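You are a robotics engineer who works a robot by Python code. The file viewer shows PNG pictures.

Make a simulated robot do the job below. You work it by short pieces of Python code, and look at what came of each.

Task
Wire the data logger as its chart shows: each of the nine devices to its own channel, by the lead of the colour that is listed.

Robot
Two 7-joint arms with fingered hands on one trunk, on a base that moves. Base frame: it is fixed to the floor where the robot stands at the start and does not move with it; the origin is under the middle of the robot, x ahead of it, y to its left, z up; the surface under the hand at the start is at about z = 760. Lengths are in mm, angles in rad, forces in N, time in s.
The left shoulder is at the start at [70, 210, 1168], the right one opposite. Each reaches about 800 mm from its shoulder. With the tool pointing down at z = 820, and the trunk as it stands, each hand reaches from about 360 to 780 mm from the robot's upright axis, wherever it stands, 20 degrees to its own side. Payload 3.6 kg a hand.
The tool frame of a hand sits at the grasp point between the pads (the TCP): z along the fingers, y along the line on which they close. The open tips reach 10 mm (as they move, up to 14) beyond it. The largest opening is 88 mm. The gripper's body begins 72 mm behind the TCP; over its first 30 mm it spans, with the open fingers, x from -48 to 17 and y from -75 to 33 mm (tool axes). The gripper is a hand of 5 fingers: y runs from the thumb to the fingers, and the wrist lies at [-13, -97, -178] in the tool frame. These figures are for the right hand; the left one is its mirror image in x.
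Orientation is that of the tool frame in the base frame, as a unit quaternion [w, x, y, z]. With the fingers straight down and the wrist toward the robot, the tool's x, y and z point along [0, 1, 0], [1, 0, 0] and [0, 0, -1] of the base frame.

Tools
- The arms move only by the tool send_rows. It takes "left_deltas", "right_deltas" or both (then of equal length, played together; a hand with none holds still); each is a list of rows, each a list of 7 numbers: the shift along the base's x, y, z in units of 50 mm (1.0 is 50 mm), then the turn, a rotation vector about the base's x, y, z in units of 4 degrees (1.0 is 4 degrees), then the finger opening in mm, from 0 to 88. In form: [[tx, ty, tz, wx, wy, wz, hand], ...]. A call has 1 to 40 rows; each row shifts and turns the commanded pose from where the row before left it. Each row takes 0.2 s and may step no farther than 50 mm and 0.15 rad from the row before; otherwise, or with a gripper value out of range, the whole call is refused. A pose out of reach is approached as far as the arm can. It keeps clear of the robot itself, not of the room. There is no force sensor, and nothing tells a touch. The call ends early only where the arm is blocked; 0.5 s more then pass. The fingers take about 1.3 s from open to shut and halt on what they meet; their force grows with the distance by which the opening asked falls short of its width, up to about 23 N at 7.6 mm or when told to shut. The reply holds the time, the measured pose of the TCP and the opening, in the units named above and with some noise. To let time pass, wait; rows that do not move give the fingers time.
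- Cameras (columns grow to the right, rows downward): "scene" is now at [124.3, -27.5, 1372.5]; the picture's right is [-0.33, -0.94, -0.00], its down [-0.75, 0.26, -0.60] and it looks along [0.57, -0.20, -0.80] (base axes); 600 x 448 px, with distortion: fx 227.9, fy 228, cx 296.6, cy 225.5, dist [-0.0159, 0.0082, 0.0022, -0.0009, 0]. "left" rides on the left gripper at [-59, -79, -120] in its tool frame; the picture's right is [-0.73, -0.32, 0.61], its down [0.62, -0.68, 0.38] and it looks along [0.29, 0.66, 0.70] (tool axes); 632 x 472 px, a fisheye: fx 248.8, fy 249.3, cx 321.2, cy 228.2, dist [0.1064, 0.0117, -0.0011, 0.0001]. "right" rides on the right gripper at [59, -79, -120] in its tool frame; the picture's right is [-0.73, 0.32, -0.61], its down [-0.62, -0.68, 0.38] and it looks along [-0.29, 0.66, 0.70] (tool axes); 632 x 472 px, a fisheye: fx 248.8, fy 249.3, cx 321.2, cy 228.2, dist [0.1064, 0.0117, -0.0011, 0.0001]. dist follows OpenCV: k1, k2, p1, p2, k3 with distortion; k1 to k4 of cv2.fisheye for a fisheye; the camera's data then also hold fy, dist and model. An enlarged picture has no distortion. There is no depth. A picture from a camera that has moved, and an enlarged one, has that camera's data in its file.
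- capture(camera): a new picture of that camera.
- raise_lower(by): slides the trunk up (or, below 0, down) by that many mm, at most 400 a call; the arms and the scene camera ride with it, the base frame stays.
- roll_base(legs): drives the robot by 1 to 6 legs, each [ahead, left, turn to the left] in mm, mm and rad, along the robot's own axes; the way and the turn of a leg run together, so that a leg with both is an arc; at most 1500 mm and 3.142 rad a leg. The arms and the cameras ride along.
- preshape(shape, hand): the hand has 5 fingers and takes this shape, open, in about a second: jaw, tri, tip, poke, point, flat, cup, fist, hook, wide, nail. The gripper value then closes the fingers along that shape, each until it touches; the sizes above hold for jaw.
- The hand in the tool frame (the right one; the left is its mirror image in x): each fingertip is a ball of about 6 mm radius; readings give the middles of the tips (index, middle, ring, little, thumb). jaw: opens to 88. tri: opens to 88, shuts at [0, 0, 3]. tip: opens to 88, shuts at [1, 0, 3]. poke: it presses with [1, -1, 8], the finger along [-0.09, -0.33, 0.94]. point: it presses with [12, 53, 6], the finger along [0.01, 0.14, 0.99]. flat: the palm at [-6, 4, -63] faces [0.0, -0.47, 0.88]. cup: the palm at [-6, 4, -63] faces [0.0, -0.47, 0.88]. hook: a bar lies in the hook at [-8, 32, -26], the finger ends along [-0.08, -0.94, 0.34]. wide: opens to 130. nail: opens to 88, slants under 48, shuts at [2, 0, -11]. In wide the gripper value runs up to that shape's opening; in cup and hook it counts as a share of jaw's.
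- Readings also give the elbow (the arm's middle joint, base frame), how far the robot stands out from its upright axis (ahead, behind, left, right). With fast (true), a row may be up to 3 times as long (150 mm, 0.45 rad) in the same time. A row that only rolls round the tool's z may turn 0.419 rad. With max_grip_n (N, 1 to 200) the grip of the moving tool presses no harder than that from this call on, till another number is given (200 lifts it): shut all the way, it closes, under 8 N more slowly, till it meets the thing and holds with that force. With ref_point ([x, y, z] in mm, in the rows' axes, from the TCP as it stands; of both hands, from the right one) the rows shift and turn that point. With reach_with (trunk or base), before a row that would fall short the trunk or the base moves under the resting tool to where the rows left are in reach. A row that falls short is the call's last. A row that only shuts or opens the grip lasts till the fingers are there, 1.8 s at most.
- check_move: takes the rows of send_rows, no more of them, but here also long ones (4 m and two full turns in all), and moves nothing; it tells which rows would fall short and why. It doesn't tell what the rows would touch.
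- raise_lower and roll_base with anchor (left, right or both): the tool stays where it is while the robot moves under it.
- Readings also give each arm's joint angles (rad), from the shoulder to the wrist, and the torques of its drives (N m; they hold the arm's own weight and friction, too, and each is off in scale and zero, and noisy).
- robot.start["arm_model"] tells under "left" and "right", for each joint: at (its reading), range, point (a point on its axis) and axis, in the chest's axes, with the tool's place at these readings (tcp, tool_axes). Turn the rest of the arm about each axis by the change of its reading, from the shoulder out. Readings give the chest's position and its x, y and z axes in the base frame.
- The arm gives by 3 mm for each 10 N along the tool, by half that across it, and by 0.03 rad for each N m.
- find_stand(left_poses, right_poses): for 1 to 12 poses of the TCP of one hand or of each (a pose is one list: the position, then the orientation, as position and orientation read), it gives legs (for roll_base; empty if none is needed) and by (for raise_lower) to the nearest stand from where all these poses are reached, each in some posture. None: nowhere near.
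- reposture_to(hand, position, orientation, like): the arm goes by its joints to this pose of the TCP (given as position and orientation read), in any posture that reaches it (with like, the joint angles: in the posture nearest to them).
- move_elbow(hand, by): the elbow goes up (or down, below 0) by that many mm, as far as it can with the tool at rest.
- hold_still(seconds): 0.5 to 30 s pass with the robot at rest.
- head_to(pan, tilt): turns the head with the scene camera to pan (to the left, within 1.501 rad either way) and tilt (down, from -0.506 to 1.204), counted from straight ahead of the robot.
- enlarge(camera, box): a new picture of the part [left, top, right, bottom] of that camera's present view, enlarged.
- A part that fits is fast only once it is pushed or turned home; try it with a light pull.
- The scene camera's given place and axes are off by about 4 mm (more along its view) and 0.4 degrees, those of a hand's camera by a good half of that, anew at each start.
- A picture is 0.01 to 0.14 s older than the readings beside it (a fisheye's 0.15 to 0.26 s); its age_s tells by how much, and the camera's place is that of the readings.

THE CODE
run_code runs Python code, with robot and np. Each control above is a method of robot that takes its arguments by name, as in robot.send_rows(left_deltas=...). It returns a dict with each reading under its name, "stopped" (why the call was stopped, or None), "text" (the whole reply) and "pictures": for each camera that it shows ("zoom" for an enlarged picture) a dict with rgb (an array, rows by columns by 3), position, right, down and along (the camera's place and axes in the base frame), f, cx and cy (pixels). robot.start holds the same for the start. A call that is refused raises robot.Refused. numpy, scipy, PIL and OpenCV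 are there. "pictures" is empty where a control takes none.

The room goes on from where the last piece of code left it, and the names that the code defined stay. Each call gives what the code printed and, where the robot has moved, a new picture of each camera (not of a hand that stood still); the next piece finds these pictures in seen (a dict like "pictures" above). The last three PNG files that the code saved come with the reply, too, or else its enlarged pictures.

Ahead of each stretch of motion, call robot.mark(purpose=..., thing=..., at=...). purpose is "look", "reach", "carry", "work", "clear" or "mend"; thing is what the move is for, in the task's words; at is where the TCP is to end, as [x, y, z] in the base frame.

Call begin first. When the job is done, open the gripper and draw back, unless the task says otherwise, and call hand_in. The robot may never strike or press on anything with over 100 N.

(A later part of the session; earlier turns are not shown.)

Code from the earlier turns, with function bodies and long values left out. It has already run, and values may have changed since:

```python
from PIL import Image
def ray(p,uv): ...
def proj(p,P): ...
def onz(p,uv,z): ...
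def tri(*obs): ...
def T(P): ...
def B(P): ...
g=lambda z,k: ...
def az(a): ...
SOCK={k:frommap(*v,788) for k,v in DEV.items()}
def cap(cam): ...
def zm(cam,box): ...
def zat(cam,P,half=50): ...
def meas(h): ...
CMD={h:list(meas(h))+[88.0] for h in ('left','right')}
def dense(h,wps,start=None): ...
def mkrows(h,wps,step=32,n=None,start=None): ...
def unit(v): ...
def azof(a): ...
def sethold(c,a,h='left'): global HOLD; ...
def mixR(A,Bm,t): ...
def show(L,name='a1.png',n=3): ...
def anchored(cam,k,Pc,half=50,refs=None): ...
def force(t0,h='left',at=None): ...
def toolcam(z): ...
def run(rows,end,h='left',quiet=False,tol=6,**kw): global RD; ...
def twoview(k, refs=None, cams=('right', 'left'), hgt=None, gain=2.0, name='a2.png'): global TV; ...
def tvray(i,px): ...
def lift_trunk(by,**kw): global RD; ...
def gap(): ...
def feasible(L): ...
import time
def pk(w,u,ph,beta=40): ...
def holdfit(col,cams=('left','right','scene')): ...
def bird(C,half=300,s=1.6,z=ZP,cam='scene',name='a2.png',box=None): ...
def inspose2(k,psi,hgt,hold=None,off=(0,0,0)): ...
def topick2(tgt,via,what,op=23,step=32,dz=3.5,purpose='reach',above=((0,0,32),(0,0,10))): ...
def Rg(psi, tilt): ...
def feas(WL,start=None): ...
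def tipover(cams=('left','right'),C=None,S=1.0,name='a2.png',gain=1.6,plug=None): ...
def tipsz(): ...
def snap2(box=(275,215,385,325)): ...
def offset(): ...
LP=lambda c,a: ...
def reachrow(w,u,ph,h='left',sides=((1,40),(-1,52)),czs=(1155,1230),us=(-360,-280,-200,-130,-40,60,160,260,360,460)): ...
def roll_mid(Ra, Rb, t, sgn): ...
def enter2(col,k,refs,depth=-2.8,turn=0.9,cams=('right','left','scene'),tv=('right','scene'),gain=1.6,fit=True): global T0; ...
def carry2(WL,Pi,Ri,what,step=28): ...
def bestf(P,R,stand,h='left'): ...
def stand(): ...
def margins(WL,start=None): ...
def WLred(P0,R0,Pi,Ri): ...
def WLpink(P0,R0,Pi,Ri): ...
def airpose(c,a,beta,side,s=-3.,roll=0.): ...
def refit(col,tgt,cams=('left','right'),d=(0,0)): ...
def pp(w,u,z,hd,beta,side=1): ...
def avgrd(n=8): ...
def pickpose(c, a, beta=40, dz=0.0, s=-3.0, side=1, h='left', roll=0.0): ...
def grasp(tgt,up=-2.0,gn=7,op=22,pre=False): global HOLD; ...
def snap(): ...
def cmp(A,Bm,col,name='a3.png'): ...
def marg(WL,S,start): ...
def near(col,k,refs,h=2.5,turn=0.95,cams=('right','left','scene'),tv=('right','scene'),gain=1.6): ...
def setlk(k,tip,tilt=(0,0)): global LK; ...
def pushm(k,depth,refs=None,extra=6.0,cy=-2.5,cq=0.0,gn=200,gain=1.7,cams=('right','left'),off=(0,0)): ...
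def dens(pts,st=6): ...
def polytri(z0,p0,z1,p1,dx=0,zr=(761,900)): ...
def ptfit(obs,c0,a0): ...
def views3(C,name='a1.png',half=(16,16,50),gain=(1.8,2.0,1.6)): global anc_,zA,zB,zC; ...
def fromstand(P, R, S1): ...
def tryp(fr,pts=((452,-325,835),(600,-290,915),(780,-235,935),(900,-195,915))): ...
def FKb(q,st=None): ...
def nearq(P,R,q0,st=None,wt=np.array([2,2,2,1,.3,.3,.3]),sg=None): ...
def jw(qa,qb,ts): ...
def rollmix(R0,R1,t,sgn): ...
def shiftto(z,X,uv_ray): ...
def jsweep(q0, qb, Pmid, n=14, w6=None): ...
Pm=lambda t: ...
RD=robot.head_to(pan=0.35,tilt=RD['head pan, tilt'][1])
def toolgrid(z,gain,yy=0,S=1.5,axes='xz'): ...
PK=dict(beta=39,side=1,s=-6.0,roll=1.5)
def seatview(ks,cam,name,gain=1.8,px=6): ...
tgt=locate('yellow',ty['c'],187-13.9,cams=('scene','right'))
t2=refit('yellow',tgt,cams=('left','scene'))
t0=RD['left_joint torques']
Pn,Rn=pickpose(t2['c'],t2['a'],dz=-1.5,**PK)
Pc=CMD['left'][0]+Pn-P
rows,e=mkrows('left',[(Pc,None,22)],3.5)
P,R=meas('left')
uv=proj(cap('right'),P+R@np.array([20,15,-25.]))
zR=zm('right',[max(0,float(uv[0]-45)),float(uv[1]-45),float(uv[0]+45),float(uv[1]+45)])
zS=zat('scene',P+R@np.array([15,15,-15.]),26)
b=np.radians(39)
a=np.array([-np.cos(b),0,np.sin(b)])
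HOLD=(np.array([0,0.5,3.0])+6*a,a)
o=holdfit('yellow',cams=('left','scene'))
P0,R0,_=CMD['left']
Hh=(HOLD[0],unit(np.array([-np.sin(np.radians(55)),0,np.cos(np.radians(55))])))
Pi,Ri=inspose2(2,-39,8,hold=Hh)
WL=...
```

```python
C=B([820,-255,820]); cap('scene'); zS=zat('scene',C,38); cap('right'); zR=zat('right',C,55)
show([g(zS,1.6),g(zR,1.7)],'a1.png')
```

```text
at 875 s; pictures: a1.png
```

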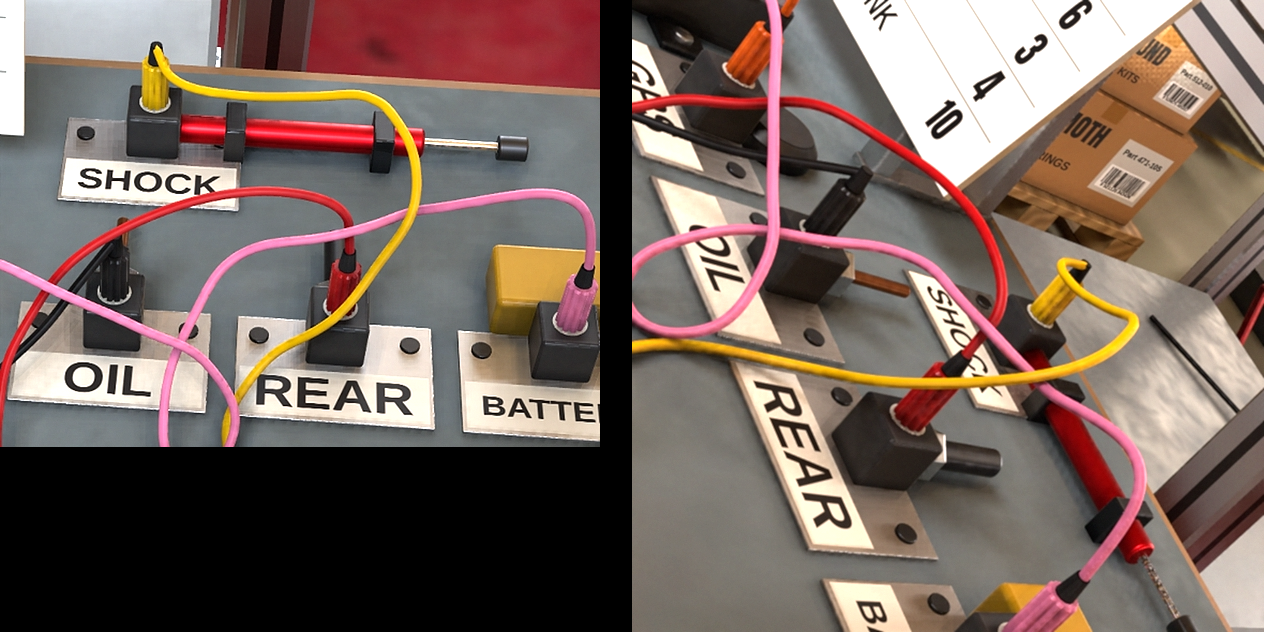

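```python
st2=stand()[:3]+(1262,); P0,R0,_=CMD['left']; P1=meas('left')[0]+[0,0,95]
pts=[((462,-255,915),0.12),((478,-215,960),0.25),((520,-120,968),0.38),((600,-25,958),0.55),((705,45,945),0.8),((800,92,925),0.98)]
def mkWL(pts): return [(B(p),mixR(R0,Ri,t),0) for p,t in pts]+[(Pi+B([-2,-3,62]),Ri,0)]
WL=mkWL(pts); L,f=dense('left',WL+[(Pi,Ri)],(P1,R0,0))
for t in np.linspace(0,L,16):
    P,R,_=f(t); m,q=bestf(P,R,st2); print(T(P),round(m,2),np.round(q,2).tolist(),'r %.0f'%np.linalg.norm(T(P)+[0,0,15]-[805,-305,842]),'cam z %.0f'%(P+R@np.array([-59,-79,-120.]))[2])
```

```text
[ 455.6 -259.7  862.3] 0.67 [0.74, 0.77, -1.44, 1.85, 1.73, -0.7, -0.26] r 354 cam z 991
[ 459.9 -256.9  902.9] 0.45 [0.54, 0.76, -1.1, 2.06, 1.31, -0.96, 0.08] r 357 cam z 1038
[ 468.  -241.7  940.3] 0.27 [0.58, 0.81, -1.04, 2.24, 1.14, -1.1, 0.29] r 361 cam z 1079
[ 481.1 -207.4  961.4] 0.14 [0.54, 0.88, -0.93, 2.37, 1.06, -1.22, 0.35] r 364 cam z 1100
[ 498.7 -163.8  966.3] 0.08 [0.4, 0.98, -0.75, 2.43, 1.04, -1.26, 0.27] r 365 cam z 1102
[ 520.4 -119.3  968. ] 0.06 [0.21, 1.05, -0.51, 2.45, 1.03, -1.28, 0.16] r 368 cam z 1100
[547.5 -80.4 965.7] 0.08 [0.04, 1.08, -0.3, 2.43, 0.99, -1.28, 0.06] r 369 cam z 1093
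[579.4 -44.4 960.9] 0.13 [-0.09, 1.08, -0.15, 2.38, 0.93, -1.26, -0.04] r 370 cam z 1080
[613.4 -13.8 956.4] 0.19 [-0.14, 1.08, -0.08, 2.32, 0.83, -1.22, -0.11] r 372 cam z 1065
[650.2  12.4 952.2] 0.26 [-0.11, 1.15, -0.16, 2.26, 0.67, -1.12, -0.05] r 375 cam z 1046
[689.3  36.  947.3] 0.35 [-0.0, 1.2, -0.32, 2.16, 0.48, -1.03, 0.05] r 380 cam z 1023
[730.4  58.  941.2] 0.47 [0.33, 1.28, -0.74, 2.04, 0.29, -0.94, 0.25] r 388 cam z 999
[774.3  78.  933.2] 0.54 [1.24, 1.27, -1.82, 1.87, 0.08, -0.87, 0.66] r 399 cam z 972
[812.2 100.7 918.1] 0.6 [0.11, 0.72, -0.15, 1.68, 0.0, -0.81, -0.31] r 416 cam z 942
[830.9 116.5 883.4] 0.76 [0.14, 0.44, 0.09, 1.49, -0.01, -0.65, -0.69] r 426 cam z 904
[832.1 118.3 833.4] 0.91 [0.16, 0.52, -0.08, 1.31, -0.15, -0.5, -0.4] r 424 cam z 854
at 875 s; pictures: none, as the robot has not moved
```

```python
for zc in (1300,1335):
    st2=stand()[:3]+(zc,); P1=meas('left')[0]+[0,0,zc-1167]
    pts=[((478,-215,952),0.15),((522,-120,962),0.33),((602,-27,955),0.55),((705,42,942),0.8),((800,92,922),0.98)]
    WL=mkWL(pts); L,f=dense('left',WL+[(Pi,Ri),(Pi-[0,0,20],Ri)],(P1,R0,0))
    print(zc,[round(bestf(*f(t)[:2],st2)[0],2) for t in np.linspace(0,L,16)],np.round(bestf(*f(L)[:2],st2)[1],2))
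```

```text
1300 [0.67, 0.46, 0.33, 0.25, 0.2, 0.19, 0.21, 0.26, 0.32, 0.4, 0.51, 0.57, 0.64, 0.81, 0.93, 0.75] [ 0.2  0.4  0.1  1.1 -0.3 -0.3 -0.5]
1335 [0.67, 0.52, 0.41, 0.32, 0.27, 0.26, 0.29, 0.33, 0.39, 0.48, 0.59, 0.6, 0.75, 0.91, 0.82, 0.53] [ 0.3  0.2  0.3  0.8  0.  -0.1 -1.1]
at 875 s; pictures: none, as the robot has not moved
```

```python
robot.mark(purpose='carry',thing='yellow plug to channel 2',at=[float(x) for x in Pi])
lift_trunk(125); CMD['left'][2]=0.; print(gap(),tipsz())
R0=CMD['left'][1]
pts=[((478,-218,938),0.14),((524,-122,952),0.33),((604,-28,950),0.55),((705,42,940),0.8),((790,88,925),0.98)]
WL=[(B(p),mixR(R0,Ri,t),0) for p,t in pts]+[(Pi+B([-4,-5,70]),Ri,0)]
print(margins(WL),feas(WL+[(Pi,Ri)]))
o=holdfit('yellow',cams=('left','scene')); offset()
C=B([700,-250,820]); cap('scene'); zS=zat('scene',C,60); cap('right'); zR=zat('right',C,75)
show([g(zS,1.6),g(zR,1.7)],'a2.png')
```

```text
left T [ 455.6 -260.1  889.9] err(T) [0. 0. 0.] rot [0. 0. 0.] grip 14.4 q [0.45, 0.7, -1.08, 1.84, 1.55, -0.92, -0.25] t 877.3 chest z 1292.4 
22.299999999999997 TCPz 889.9 cmd 889.9 idx 888.3 thb 889.0  [-1.3, 10.1, 3.5] [-2.4, -12.2, 2.7]
[0.68, 0.47, 0.34, 0.26, 0.21, 0.2, 0.22, 0.26, 0.31, 0.39, 0.5, 0.54, 0.64, 0.79] (True, 'every row is in reach')
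hold c [-5.7 -0.1  8.1] a [-84.9  -6.8  52.4] alpha 58.3
45 1.0
offset out 2.2  along -5.8  y 0.9 gap 22.3
at 878 s; pictures: scene, right, left, a1.png, a2.png
```

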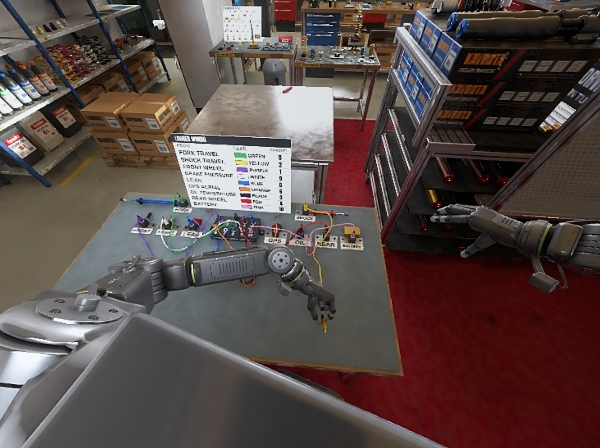

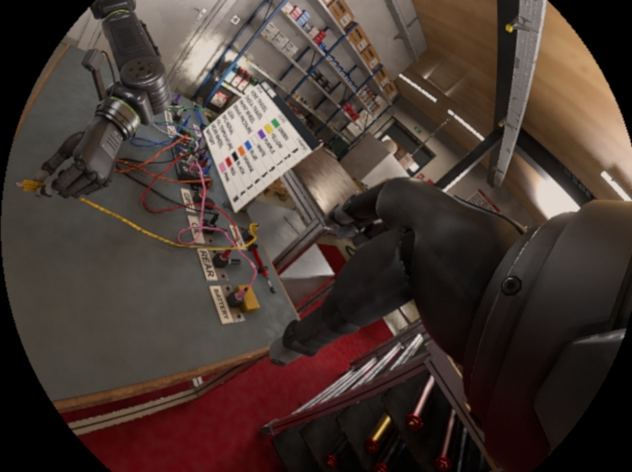

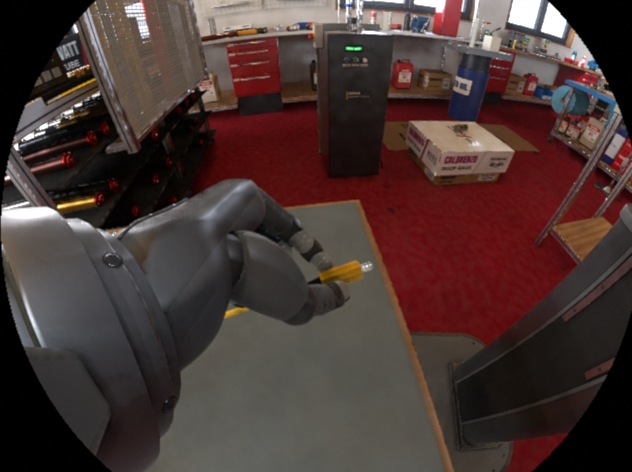

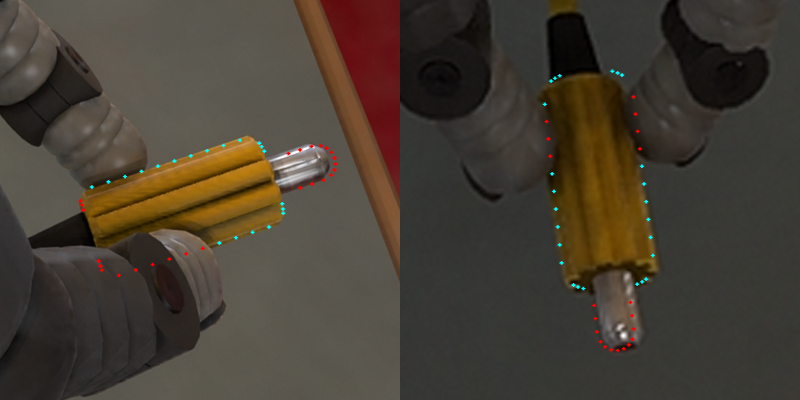

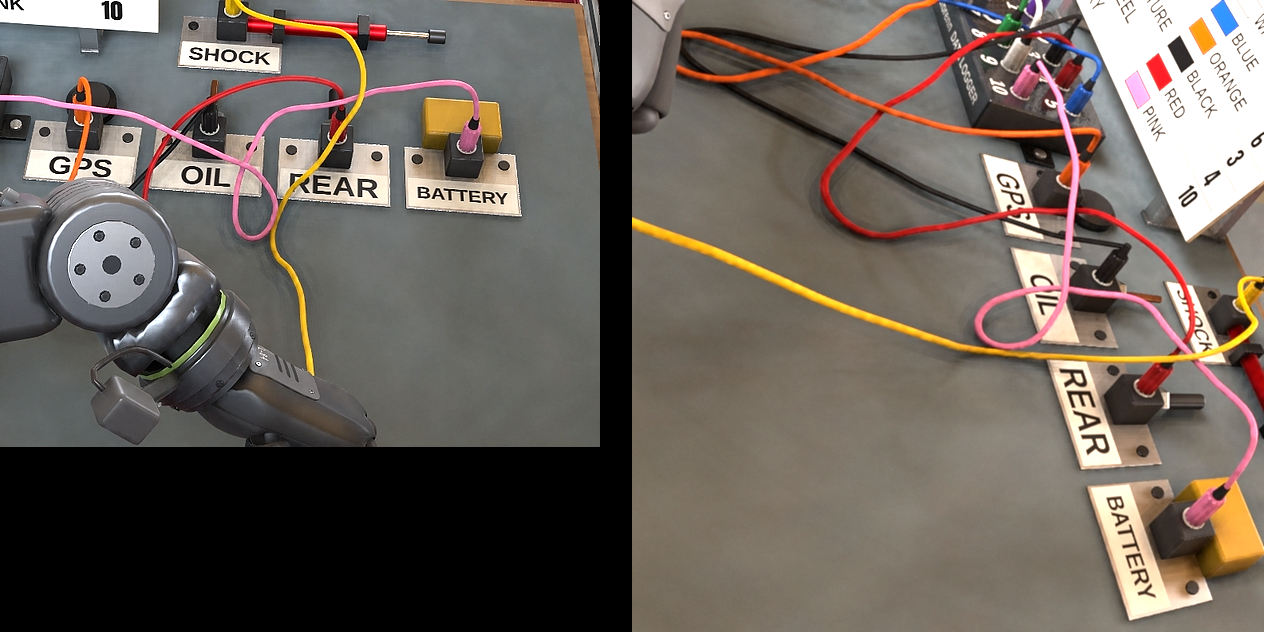

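```python
print('pink',polytri(zS,[(250,165),(262,180),(274,200),(274,218),(265,235),(250,238),(237,225)],zR,[(1068,250),(1065,290),(1060,320),(1045,340),(1020,345),(990,340),(978,320),(995,298),(1030,290)],dx=632).round().tolist())
print('yellow',polytri(zS,[(362,60),(358,100),(340,130),(318,165),(300,185),(283,205),(274,240),(285,265),(300,295),(305,340),(310,372)],zR,[(1255,320),(1235,345),(1190,357),(1120,358),(1060,357),(1000,352),(960,345),(900,327),(800,297),(700,250),(635,222)],dx=632).round().tolist())
```

```text
pink [[756.0, -209.0, 808.0], [762.0, -219.0, 782.0], [720.0, -228.0, 819.0], [709.0, -229.0, 813.0], [718.0, -224.0, 774.0], [717.0, -213.0, 770.0], [725.0, -203.0, 774.0]]
yellow [[828.0, -287.0, 853.0], [803.0, -286.0, 836.0], [787.0, -274.0, 820.0], [768.0, -260.0, 799.0], [759.0, -248.0, 783.0], [749.0, -236.0, 769.0], [719.0, -231.0, 766.0], [690.0, -239.0, 782.0], [654.0, -250.0, 804.0], [612.0, -253.0, 821.0], [582.0, -255.0, 840.0]]
at 878 s; pictures: none, as the robot has not moved
```

```python
Hh=(HOLD[0],unit(np.array([-np.sin(np.radians(58)),0,np.cos(np.radians(58))]))); Pi,Ri=inspose2(2,-39,8,hold=Hh)
pts=[((460,-252,930),0.06),((474,-205,953),0.16),((516,-116,957),0.33),((596,-22,952),0.55),((700,46,941),0.8),((786,88,926),0.98)]
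WL=[(B(p),mixR(R0,Ri,t),0) for p,t in pts]+[(Pi+B([-6,-7,72]),Ri,0)]
print(margins(WL)); assert feas(WL+[(Pi,Ri)])[0]
rows,e=mkrows('left',WL,30); run(rows,e); print(gap(),tipsz()); time.sleep(0.3)
o=holdfit('yellow',cams=('left','right')); offset()
C=B([790,-60,830]); cap('scene'); zS=zat('scene',C,80); cap('right'); zR=zat('right',C,95)
show([g(zS,1.6),g(zR,1.7)],'a2.png')
```

```text
[0.68, 0.47, 0.3, 0.22, 0.17, 0.15, 0.17, 0.21, 0.27, 0.35, 0.45, 0.5, 0.67, 0.8]
left T [821.4 110.6 906.3] err(T) [-2.   1.4  0.7] rot [0.3 1.1 2.2] grip 9.0 q [0.44, 1.02, -0.92, 1.51, -0.28, -0.76, 0.48] t 882.6 chest z 1291.3 
19.6 TCPz 906.3 cmd 905.6 idx 903.5 thb 905.0  [-0.9, 8.6, 3.9] [0.0, -11.0, 2.4]
hold c [-3.   0.9 12.1] a [-81.1 -14.6  56.7] alpha 55.1
32 1.0
offset out 5.8  along -6.9  y 2.9 gap 19.6
at 883 s; pictures: scene, left, a1.png, a2.png
```

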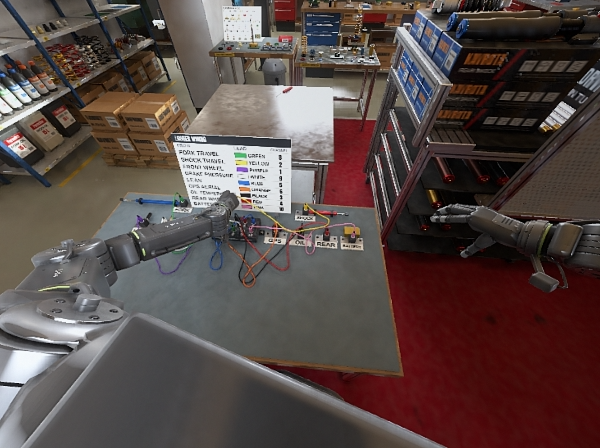

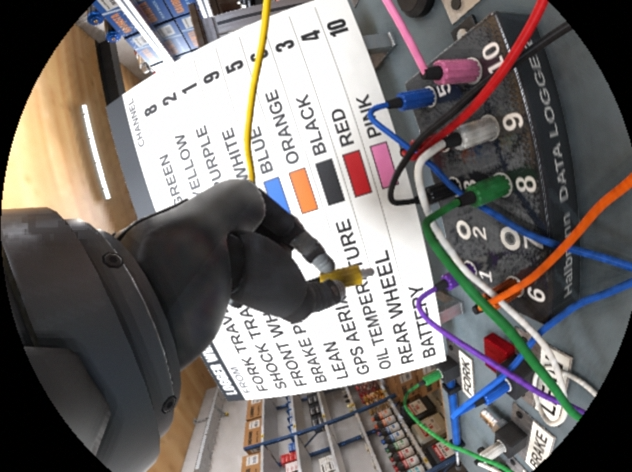

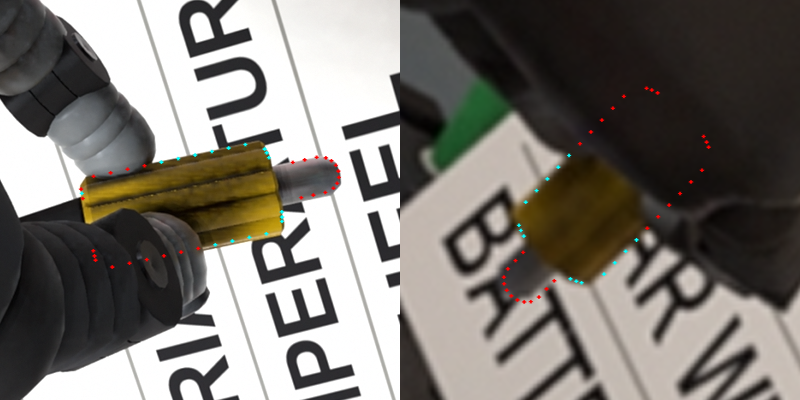

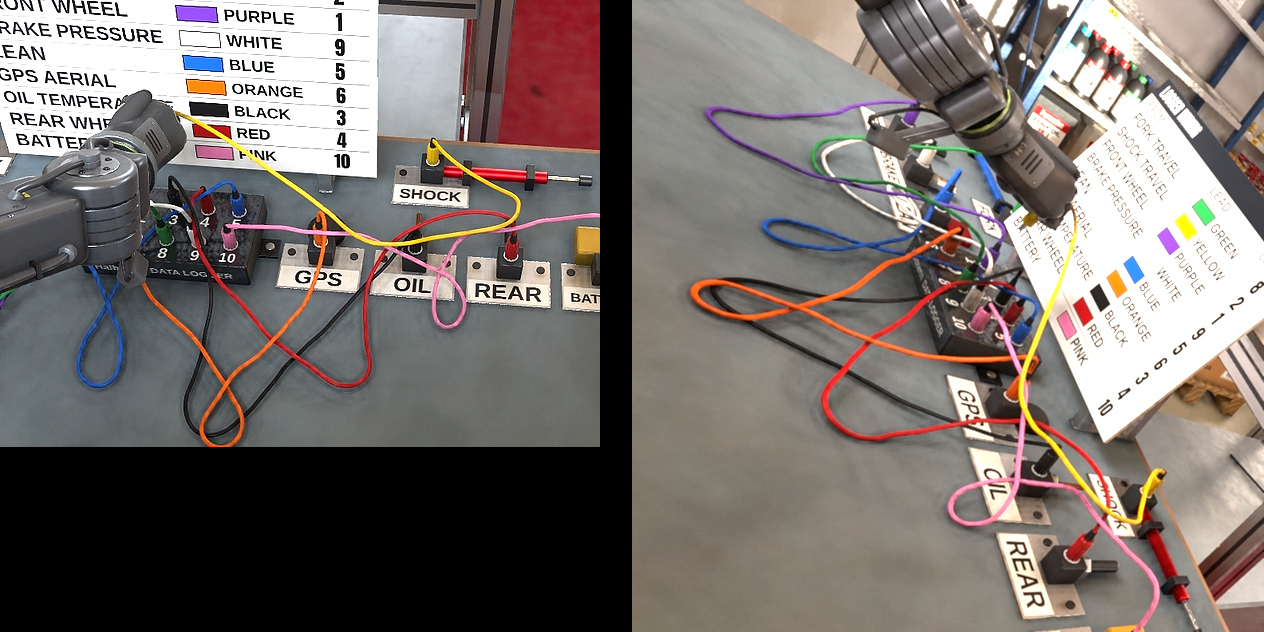

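```python
C=B([768,0,780]); cap('scene'); zS=zat('scene',C,14); cap('right'); zR=zat('right',C,22); cap('left'); zL=zat('left',C,70)
show([g(zS,2.4),g(zR,2.6)]+([g(zL,2.2)] if zL else []),'a1.png')
```

```text
at 883 s; pictures: a1.png
```

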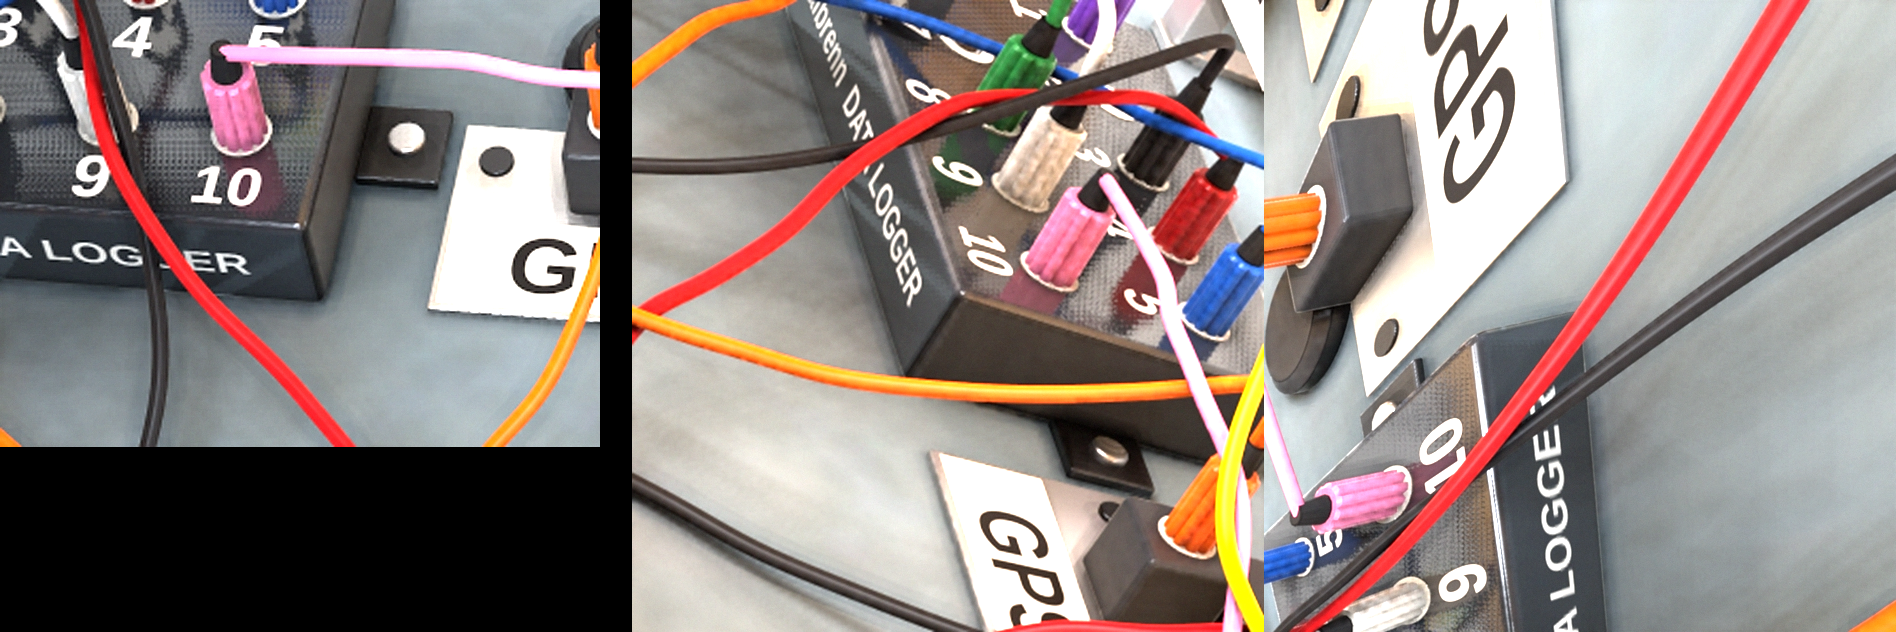

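```python
zSa,e1=shiftto(zS,SOCK[10],ray(zS,(240,135))); zRa,e2=shiftto(zR,SOCK[10],ray(zR,(1050-632,270))); print(e1,e2)
Xt,e=tri((zSa,(304,224)),(zRa,(961-632,292))); Xb,e_=tri((zSa,(322,298)),(zRa,(908-632,372))); print(T(Xt),e,T(Xb),e_, T(onz(zSa,(304,224),793)),T(onz(zSa,(322,298),759.4)),T(onz(zL,(1474-1264,338),793)))
P,R=meas('left'); print(T(P+R@(HOLD[0]+23*HOLD[1])),T(R@HOLD[1])*100)
cap('right'); zB,b2=anchored('right',2,P+R@(HOLD[0]+12*HOLD[1]),half=16,refs=[7]); print(b2)
cap('left'); zC=toolcam(zat('left',P+R@HOLD[0],50)); show([g(zB,2.0),g(zC,1.6)],'a1.png')
```

```text
[ 1.  -0.3  0.6] [-0.5 -0.2 -0.7]
[761.2  -4.3 793. ] [1.2, 1.2] [760.   -4.9 763.6] [0.5, 0.5] [762.6  -4.2 793. ] [763.3  -3.7 759.4] [759.9  -3.8 793. ]
[825.6 119.8 874.6] [ -8.3  13.1 -98.8]
None
at 883 s; pictures: a1.png
```

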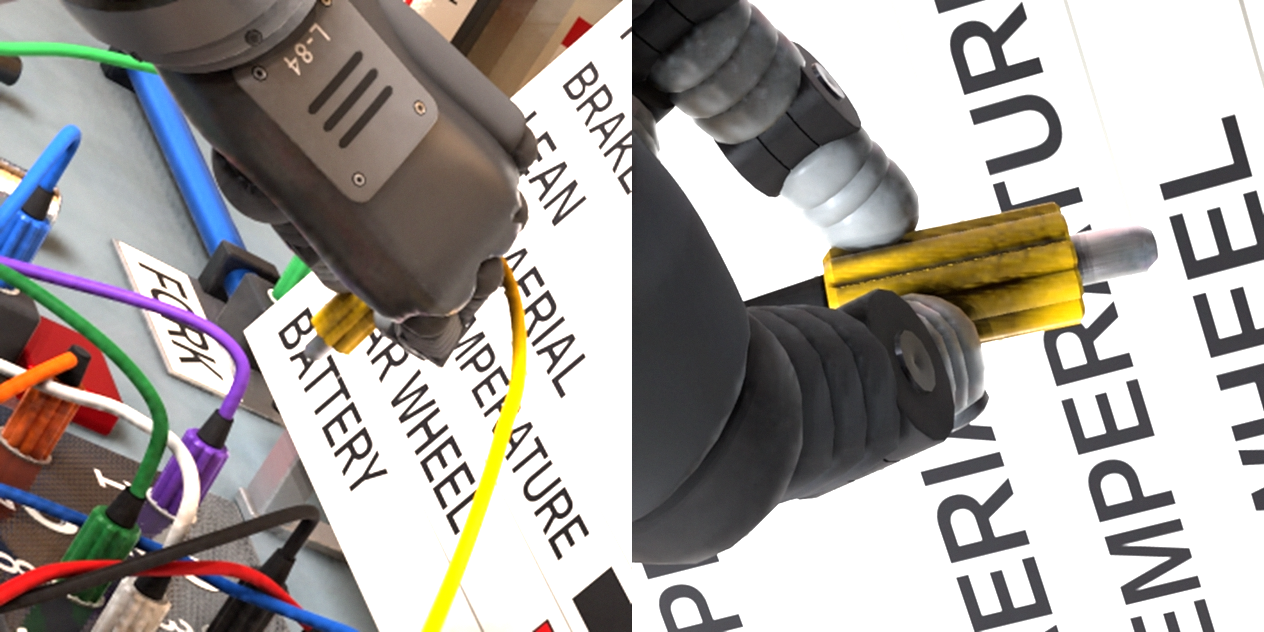

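```python
HOLD=(np.array([-3.4,0.4,10.8]),unit(np.array([-0.83,-0.11,0.54])))
SOCK['corner']=B([760.5,-5,759.4]); out=az(48-13.9)
Pk,Rk=inspose2('corner',-42,4.0); Pk=Pk-(6.3+7)*out
P0,R0,_=CMD['left']
WL=[(B([792,58,906]),mixR(R0,Rk,0.5),0),(Pk+B([4,8,92]),Rk,0),(Pk+B([-2,-2,40]),Rk,0)]
print(T(Pk),'cam',T(Pk+Rk@np.array([-59,-79,-120.])),margins(WL+[(Pk,Rk)])); assert feas(WL+[(Pk,Rk)])[0]
robot.mark(purpose='mend',thing='yellow plug, pressed deeper into the pinch',at=[float(x) for x in Pk])
T0=RD['left_joint torques']
r1,e=mkrows('left',WL,28); r2,e=mkrows('left',[(Pk,Rk)],12,start=e); run(r1+r2,e); print(gap(),tipsz(),force(T0)[0]); time.sleep(0.3)
k='corner'; twoview(k,refs=[],cams=('right','left'),gain=2.4)
```

```text
[745.8 -19.3 795. ] cam [597.3 -64.3 802.2] [0.8, 0.78, 0.78, 0.77, 0.75, 0.73, 0.73, 0.73, 0.73, 0.72, 0.76, 0.76, 0.78, 0.8]
left T [744.3 -19.2 796. ] err(T) [-1.5  0.2  1. ] rot [-4.1  2.   1.3] grip 7.3 q [0.28, 0.68, -1.0, 1.39, -0.78, -0.89, 0.82] t 886.4 chest z 1291.8 
19.6 TCPz 796.0 cmd 795.0 idx 794.1 thb 793.5  [-0.9, 8.6, 3.9] [0.0, -11.0, 2.4] [-9.4 -1.4  5.3]
right None left None
at 886 s; pictures: scene, left, a2.png
```

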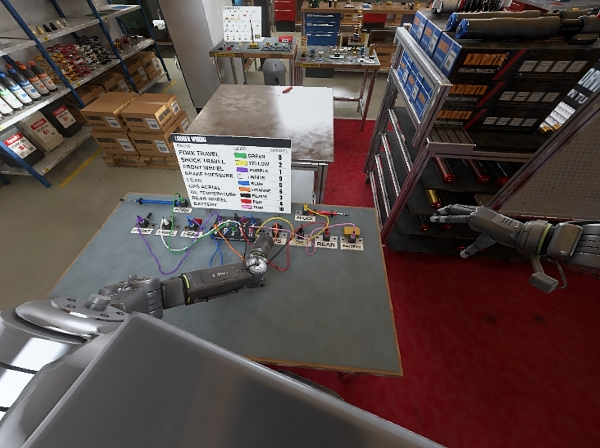

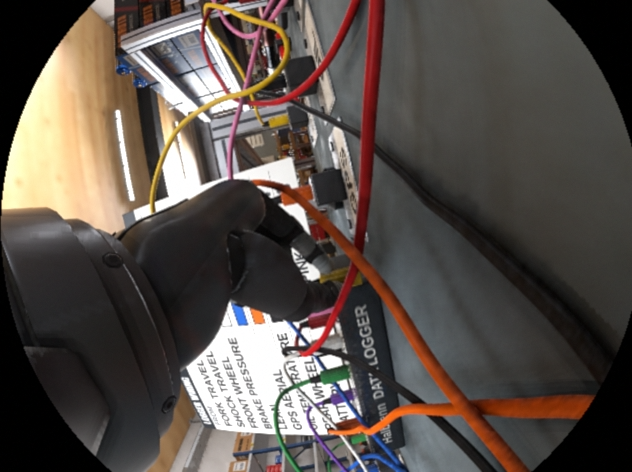

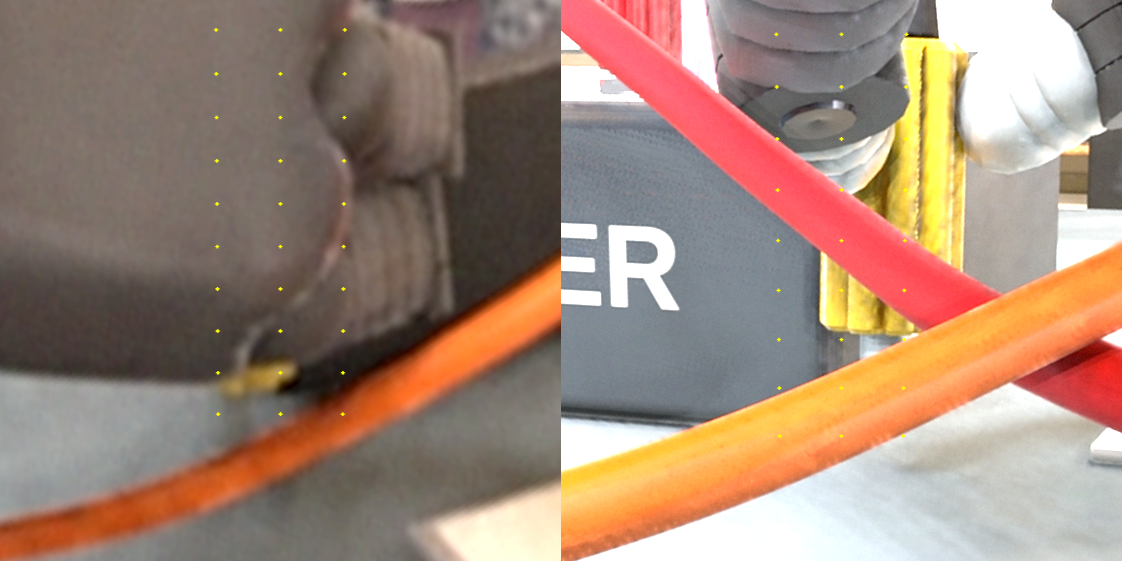

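```python
T0=RD['left_joint torques']; P0,R0,_=CMD['left']; A0=snap()
rows,e=mkrows('left',[(P0+7.5*out-[0,0,2.6],None,0)],3); run(rows,e); F=force(T0)[0]; print(gap(),tipsz(),F); time.sleep(0.3)
twoview(k,refs=[],cams=('right','left'),gain=2.4)
```

```text
left T [749.7 -14.3 791.6] err(T) [-1.1 -0.6 -0.8] rot [-2.3  5.3  0.2] grip 7.3 q [0.29, 0.68, -1.0, 1.37, -0.78, -0.87, 0.83] t 887.5 chest z 1291.8 
19.6 TCPz 791.6 cmd 792.4 idx 789.7 thb 789.1  [-0.9, 8.6, 3.9] [0.0, -11.0, 2.4] [ 3.7  0.8 -1.5]
right None left None
at 888 s; pictures: scene, left, a2.png
```

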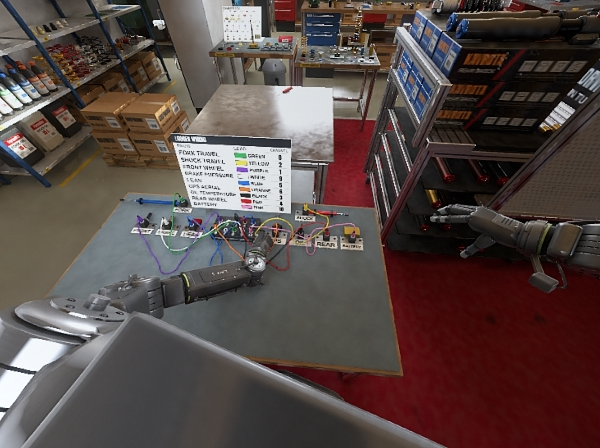

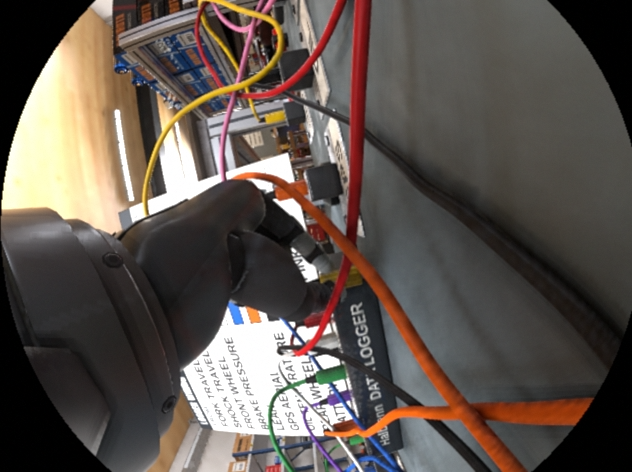

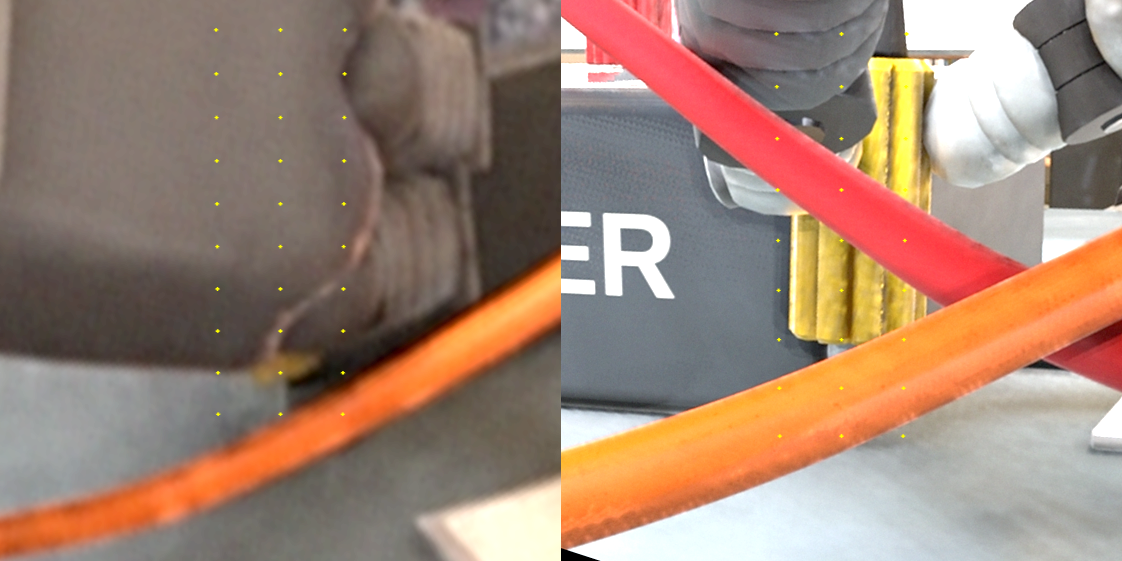

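```python
T1=RD['left_joint torques']; P0,R0,_=CMD['left']
rows,e=mkrows('left',[(P0+4.0*out,None,0)],2.5); run(rows,e); print(gap(),tipsz(),force(T0)[0],force(T1)[0]); time.sleep(0.3)
twoview(k,refs=[],cams=('right','left'),gain=2.4)
```

```text
left T [751.1 -14.7 792.3] err(T) [-2.3 -3.9 -0.1] rot [-2.1  5.2 -4.1] grip 6.6 q [0.29, 0.68, -1.0, 1.36, -0.78, -0.86, 0.84] t 888.7 chest z 1292.2 
18.7 TCPz 792.3 cmd 792.4 idx 790.4 thb 788.6  [-0.9, 8.6, 3.9] [-1.1, -10.1, 3.1] [ 6.6  4.5 -1.4] [2.9 3.7 0.1]
right None left None
at 889 s; pictures: scene, a2.png
```

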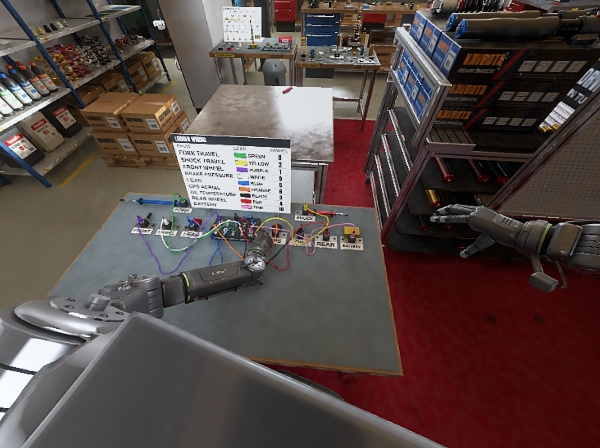

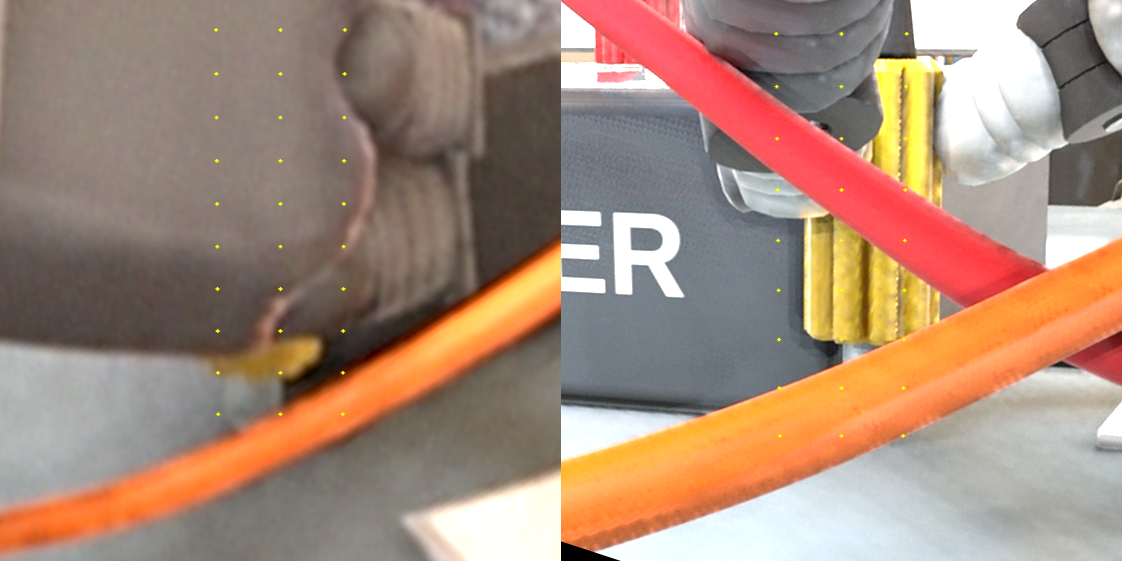

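```python
P0,R0,_=CMD['left']; d=1.2*out/50
run([[float(d[0]),float(d[1]),0,0,0,0,13.],[0,0,0,0,0,0,13.]],(P0+1.2*out,R0,13.)); print(gap(),tipsz(),force(T0)[0]); time.sleep(0.3)
twoview(k,refs=[],cams=('right','left'),gain=2.4)
```

```text
left T [754.8  -9.4 792.4] err(T) [ 0.5  0.5 -0. ] rot [-1.3  5.5 -1.5] grip 14.9 q [0.3, 0.68, -1.0, 1.36, -0.79, -0.86, 0.84] t 889.8 chest z 1291.0 
26.7 TCPz 792.4 cmd 792.4 idx 792.4 thb 790.2  [0.0, 13.0, 2.5] [0.5, -13.7, 2.1] [ 0.4  0.4 -0.2]
right None left None
at 890 s; pictures: scene, left, a2.png
```

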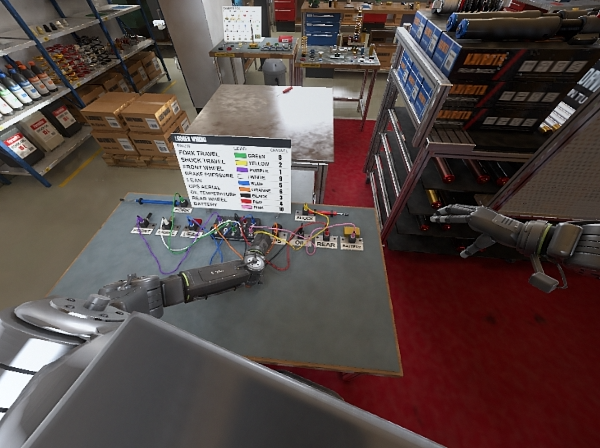

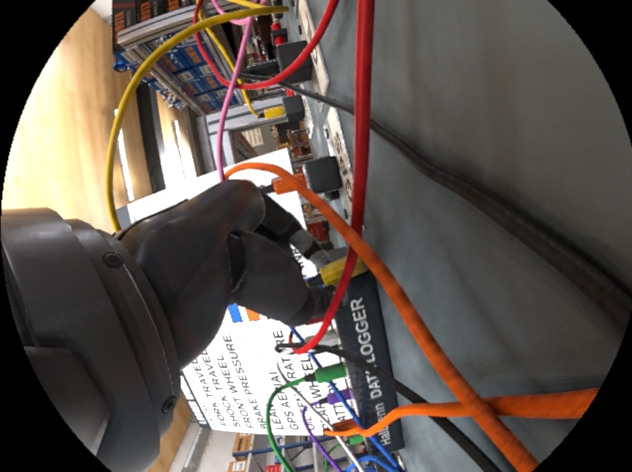

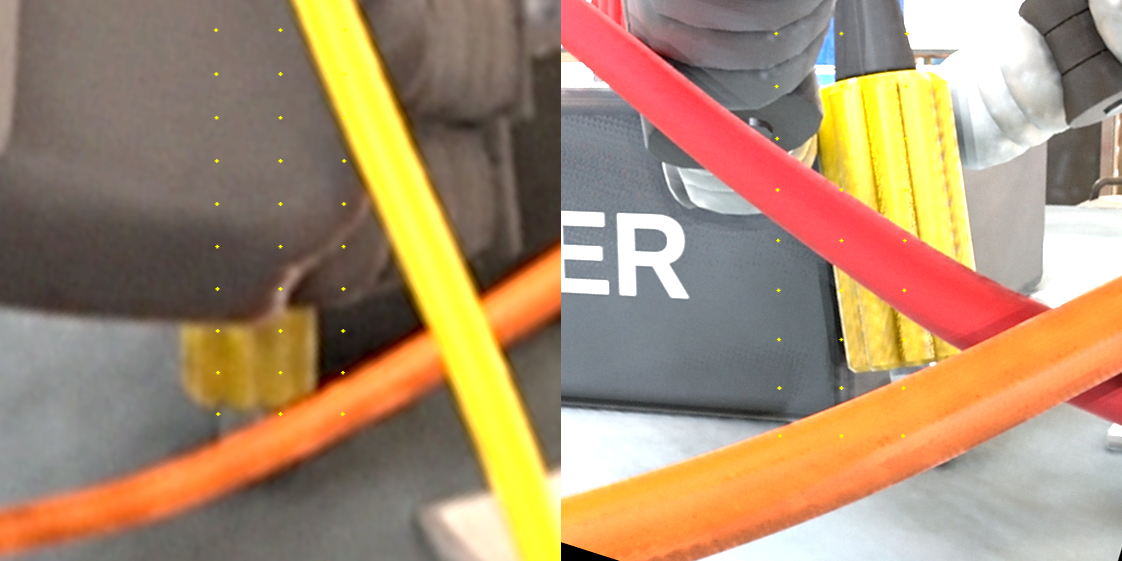

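```python
P,R=meas('left'); zr=dict(TV[0][0]); zr['position']=zr['position']+B([-0.5,-0.2,-0.7]); zl=TV[1][0]
zlt=toolcam(zl)
for zz in (zl,zlt):
    c_,a_=ptfit([(zr,13,tvray(0,(250,376))[1],1),(zz,-13,tvray(1,(324,78))[1],1),(zz,13,tvray(1,(354,364))[1],1)],P+R@np.array([-6,0,7.]),R@unit(np.array([-0.92,0,0.39])))
    sethold(c_,a_); offset(); print('tip',T(c_+23*a_),'c',T(c_),T(a_)*100)
cap('left'); zC=toolcam(zat('left',P+R@np.array([-3,0,4.]),55)); Image.fromarray(g(zC,2.0)).save('a1.png')
tipover(cams=('left',),plug=(c_,a_),gain=2.0)
```

```text
[-0.2  0.9  0.1  0.  -0.7  0.8]
hold c [-9.7  0.9  3.5] a [-93.4 -14.1  32.7] alpha 70.7
offset out -2.2  along -9.5  y 1.4 gap 26.7
tip [750.3 -16.  760.2] c [754.6 -12.5 782.6] [-18.8 -15.5 -97. ]
[-0.2  0.8  0.1  0.  -0.6  0.7]
hold c [-9.6  0.7  4.6] a [-93.7 -14.8  31.6] alpha 71.3
offset out -1.0  along -9.8  y 1.2 gap 26.7
tip [750.5 -15.2 759.8] c [755.1 -11.6 782. ] [-20.  -15.7 -96.7]
at 890 s; pictures: a1.png, a2.png
```

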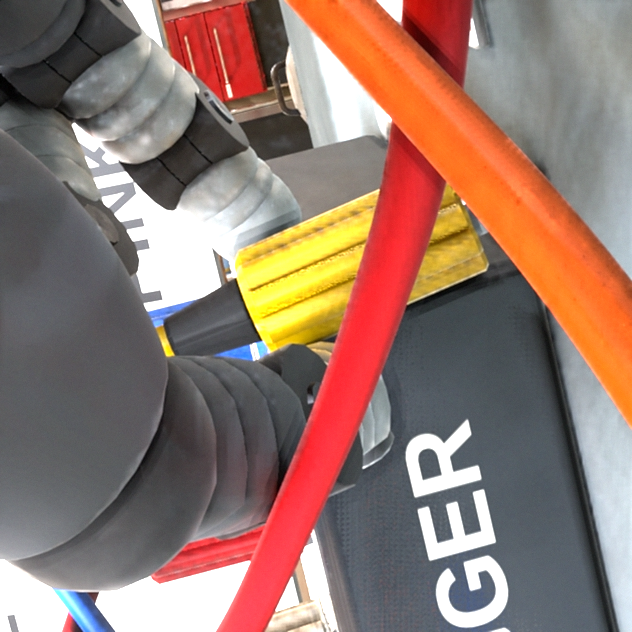

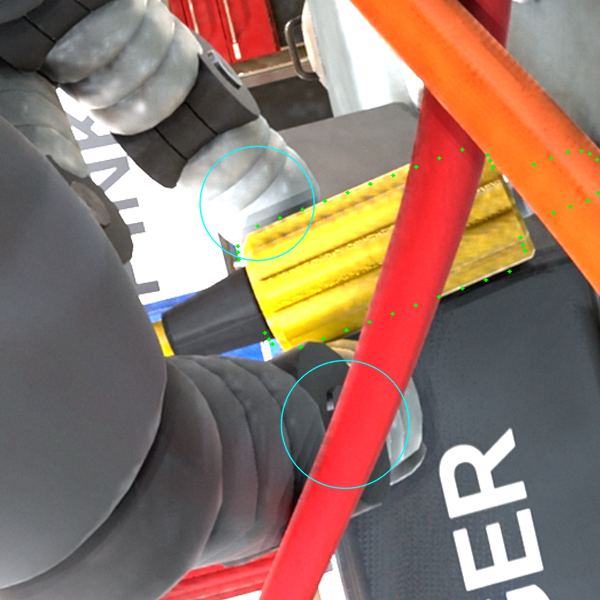

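```python
P0,R0,_=CMD['left']; yv=az(azof(R0[:,1])); P1=P0-1.2*out+0.8*yv-[0,0,4.0]
rows,e=mkrows('left',[(P1,None,13.)],2.5); e=(e[0],e[1],0.)
run(rows+[[0,0,0,0,0,0,0.]]*2,e,max_grip_n=7); print(gap(),tipsz(),force(T0)[0]); time.sleep(0.3)
twoview(k,refs=[],cams=('right','left'),gain=2.4)
P,R=meas('left'); cap('left'); zC=toolcam(zat('left',P+R@np.array([-3,0,4.]),55)); Image.fromarray(g(zC,2.0)).save('a1.png')
```

```text
left T [753.3 -11.8 788.6] err(T) [-0.8 -0.5  0.2] rot [-1.3  5.5 -1.5] grip 6.6 q [0.3, 0.67, -1.0, 1.34, -0.8, -0.85, 0.85] t 892.1 chest z 1291.0 
20.2 TCPz 788.6 cmd 788.4 idx 786.4 thb 786.4  [-1.4, 10.1, 3.9] [-0.1, -10.1, 1.9] [ 1.3  0.3 -1.3]
right None left None
at 892 s; pictures: scene, left, a2.png, a1.png
```

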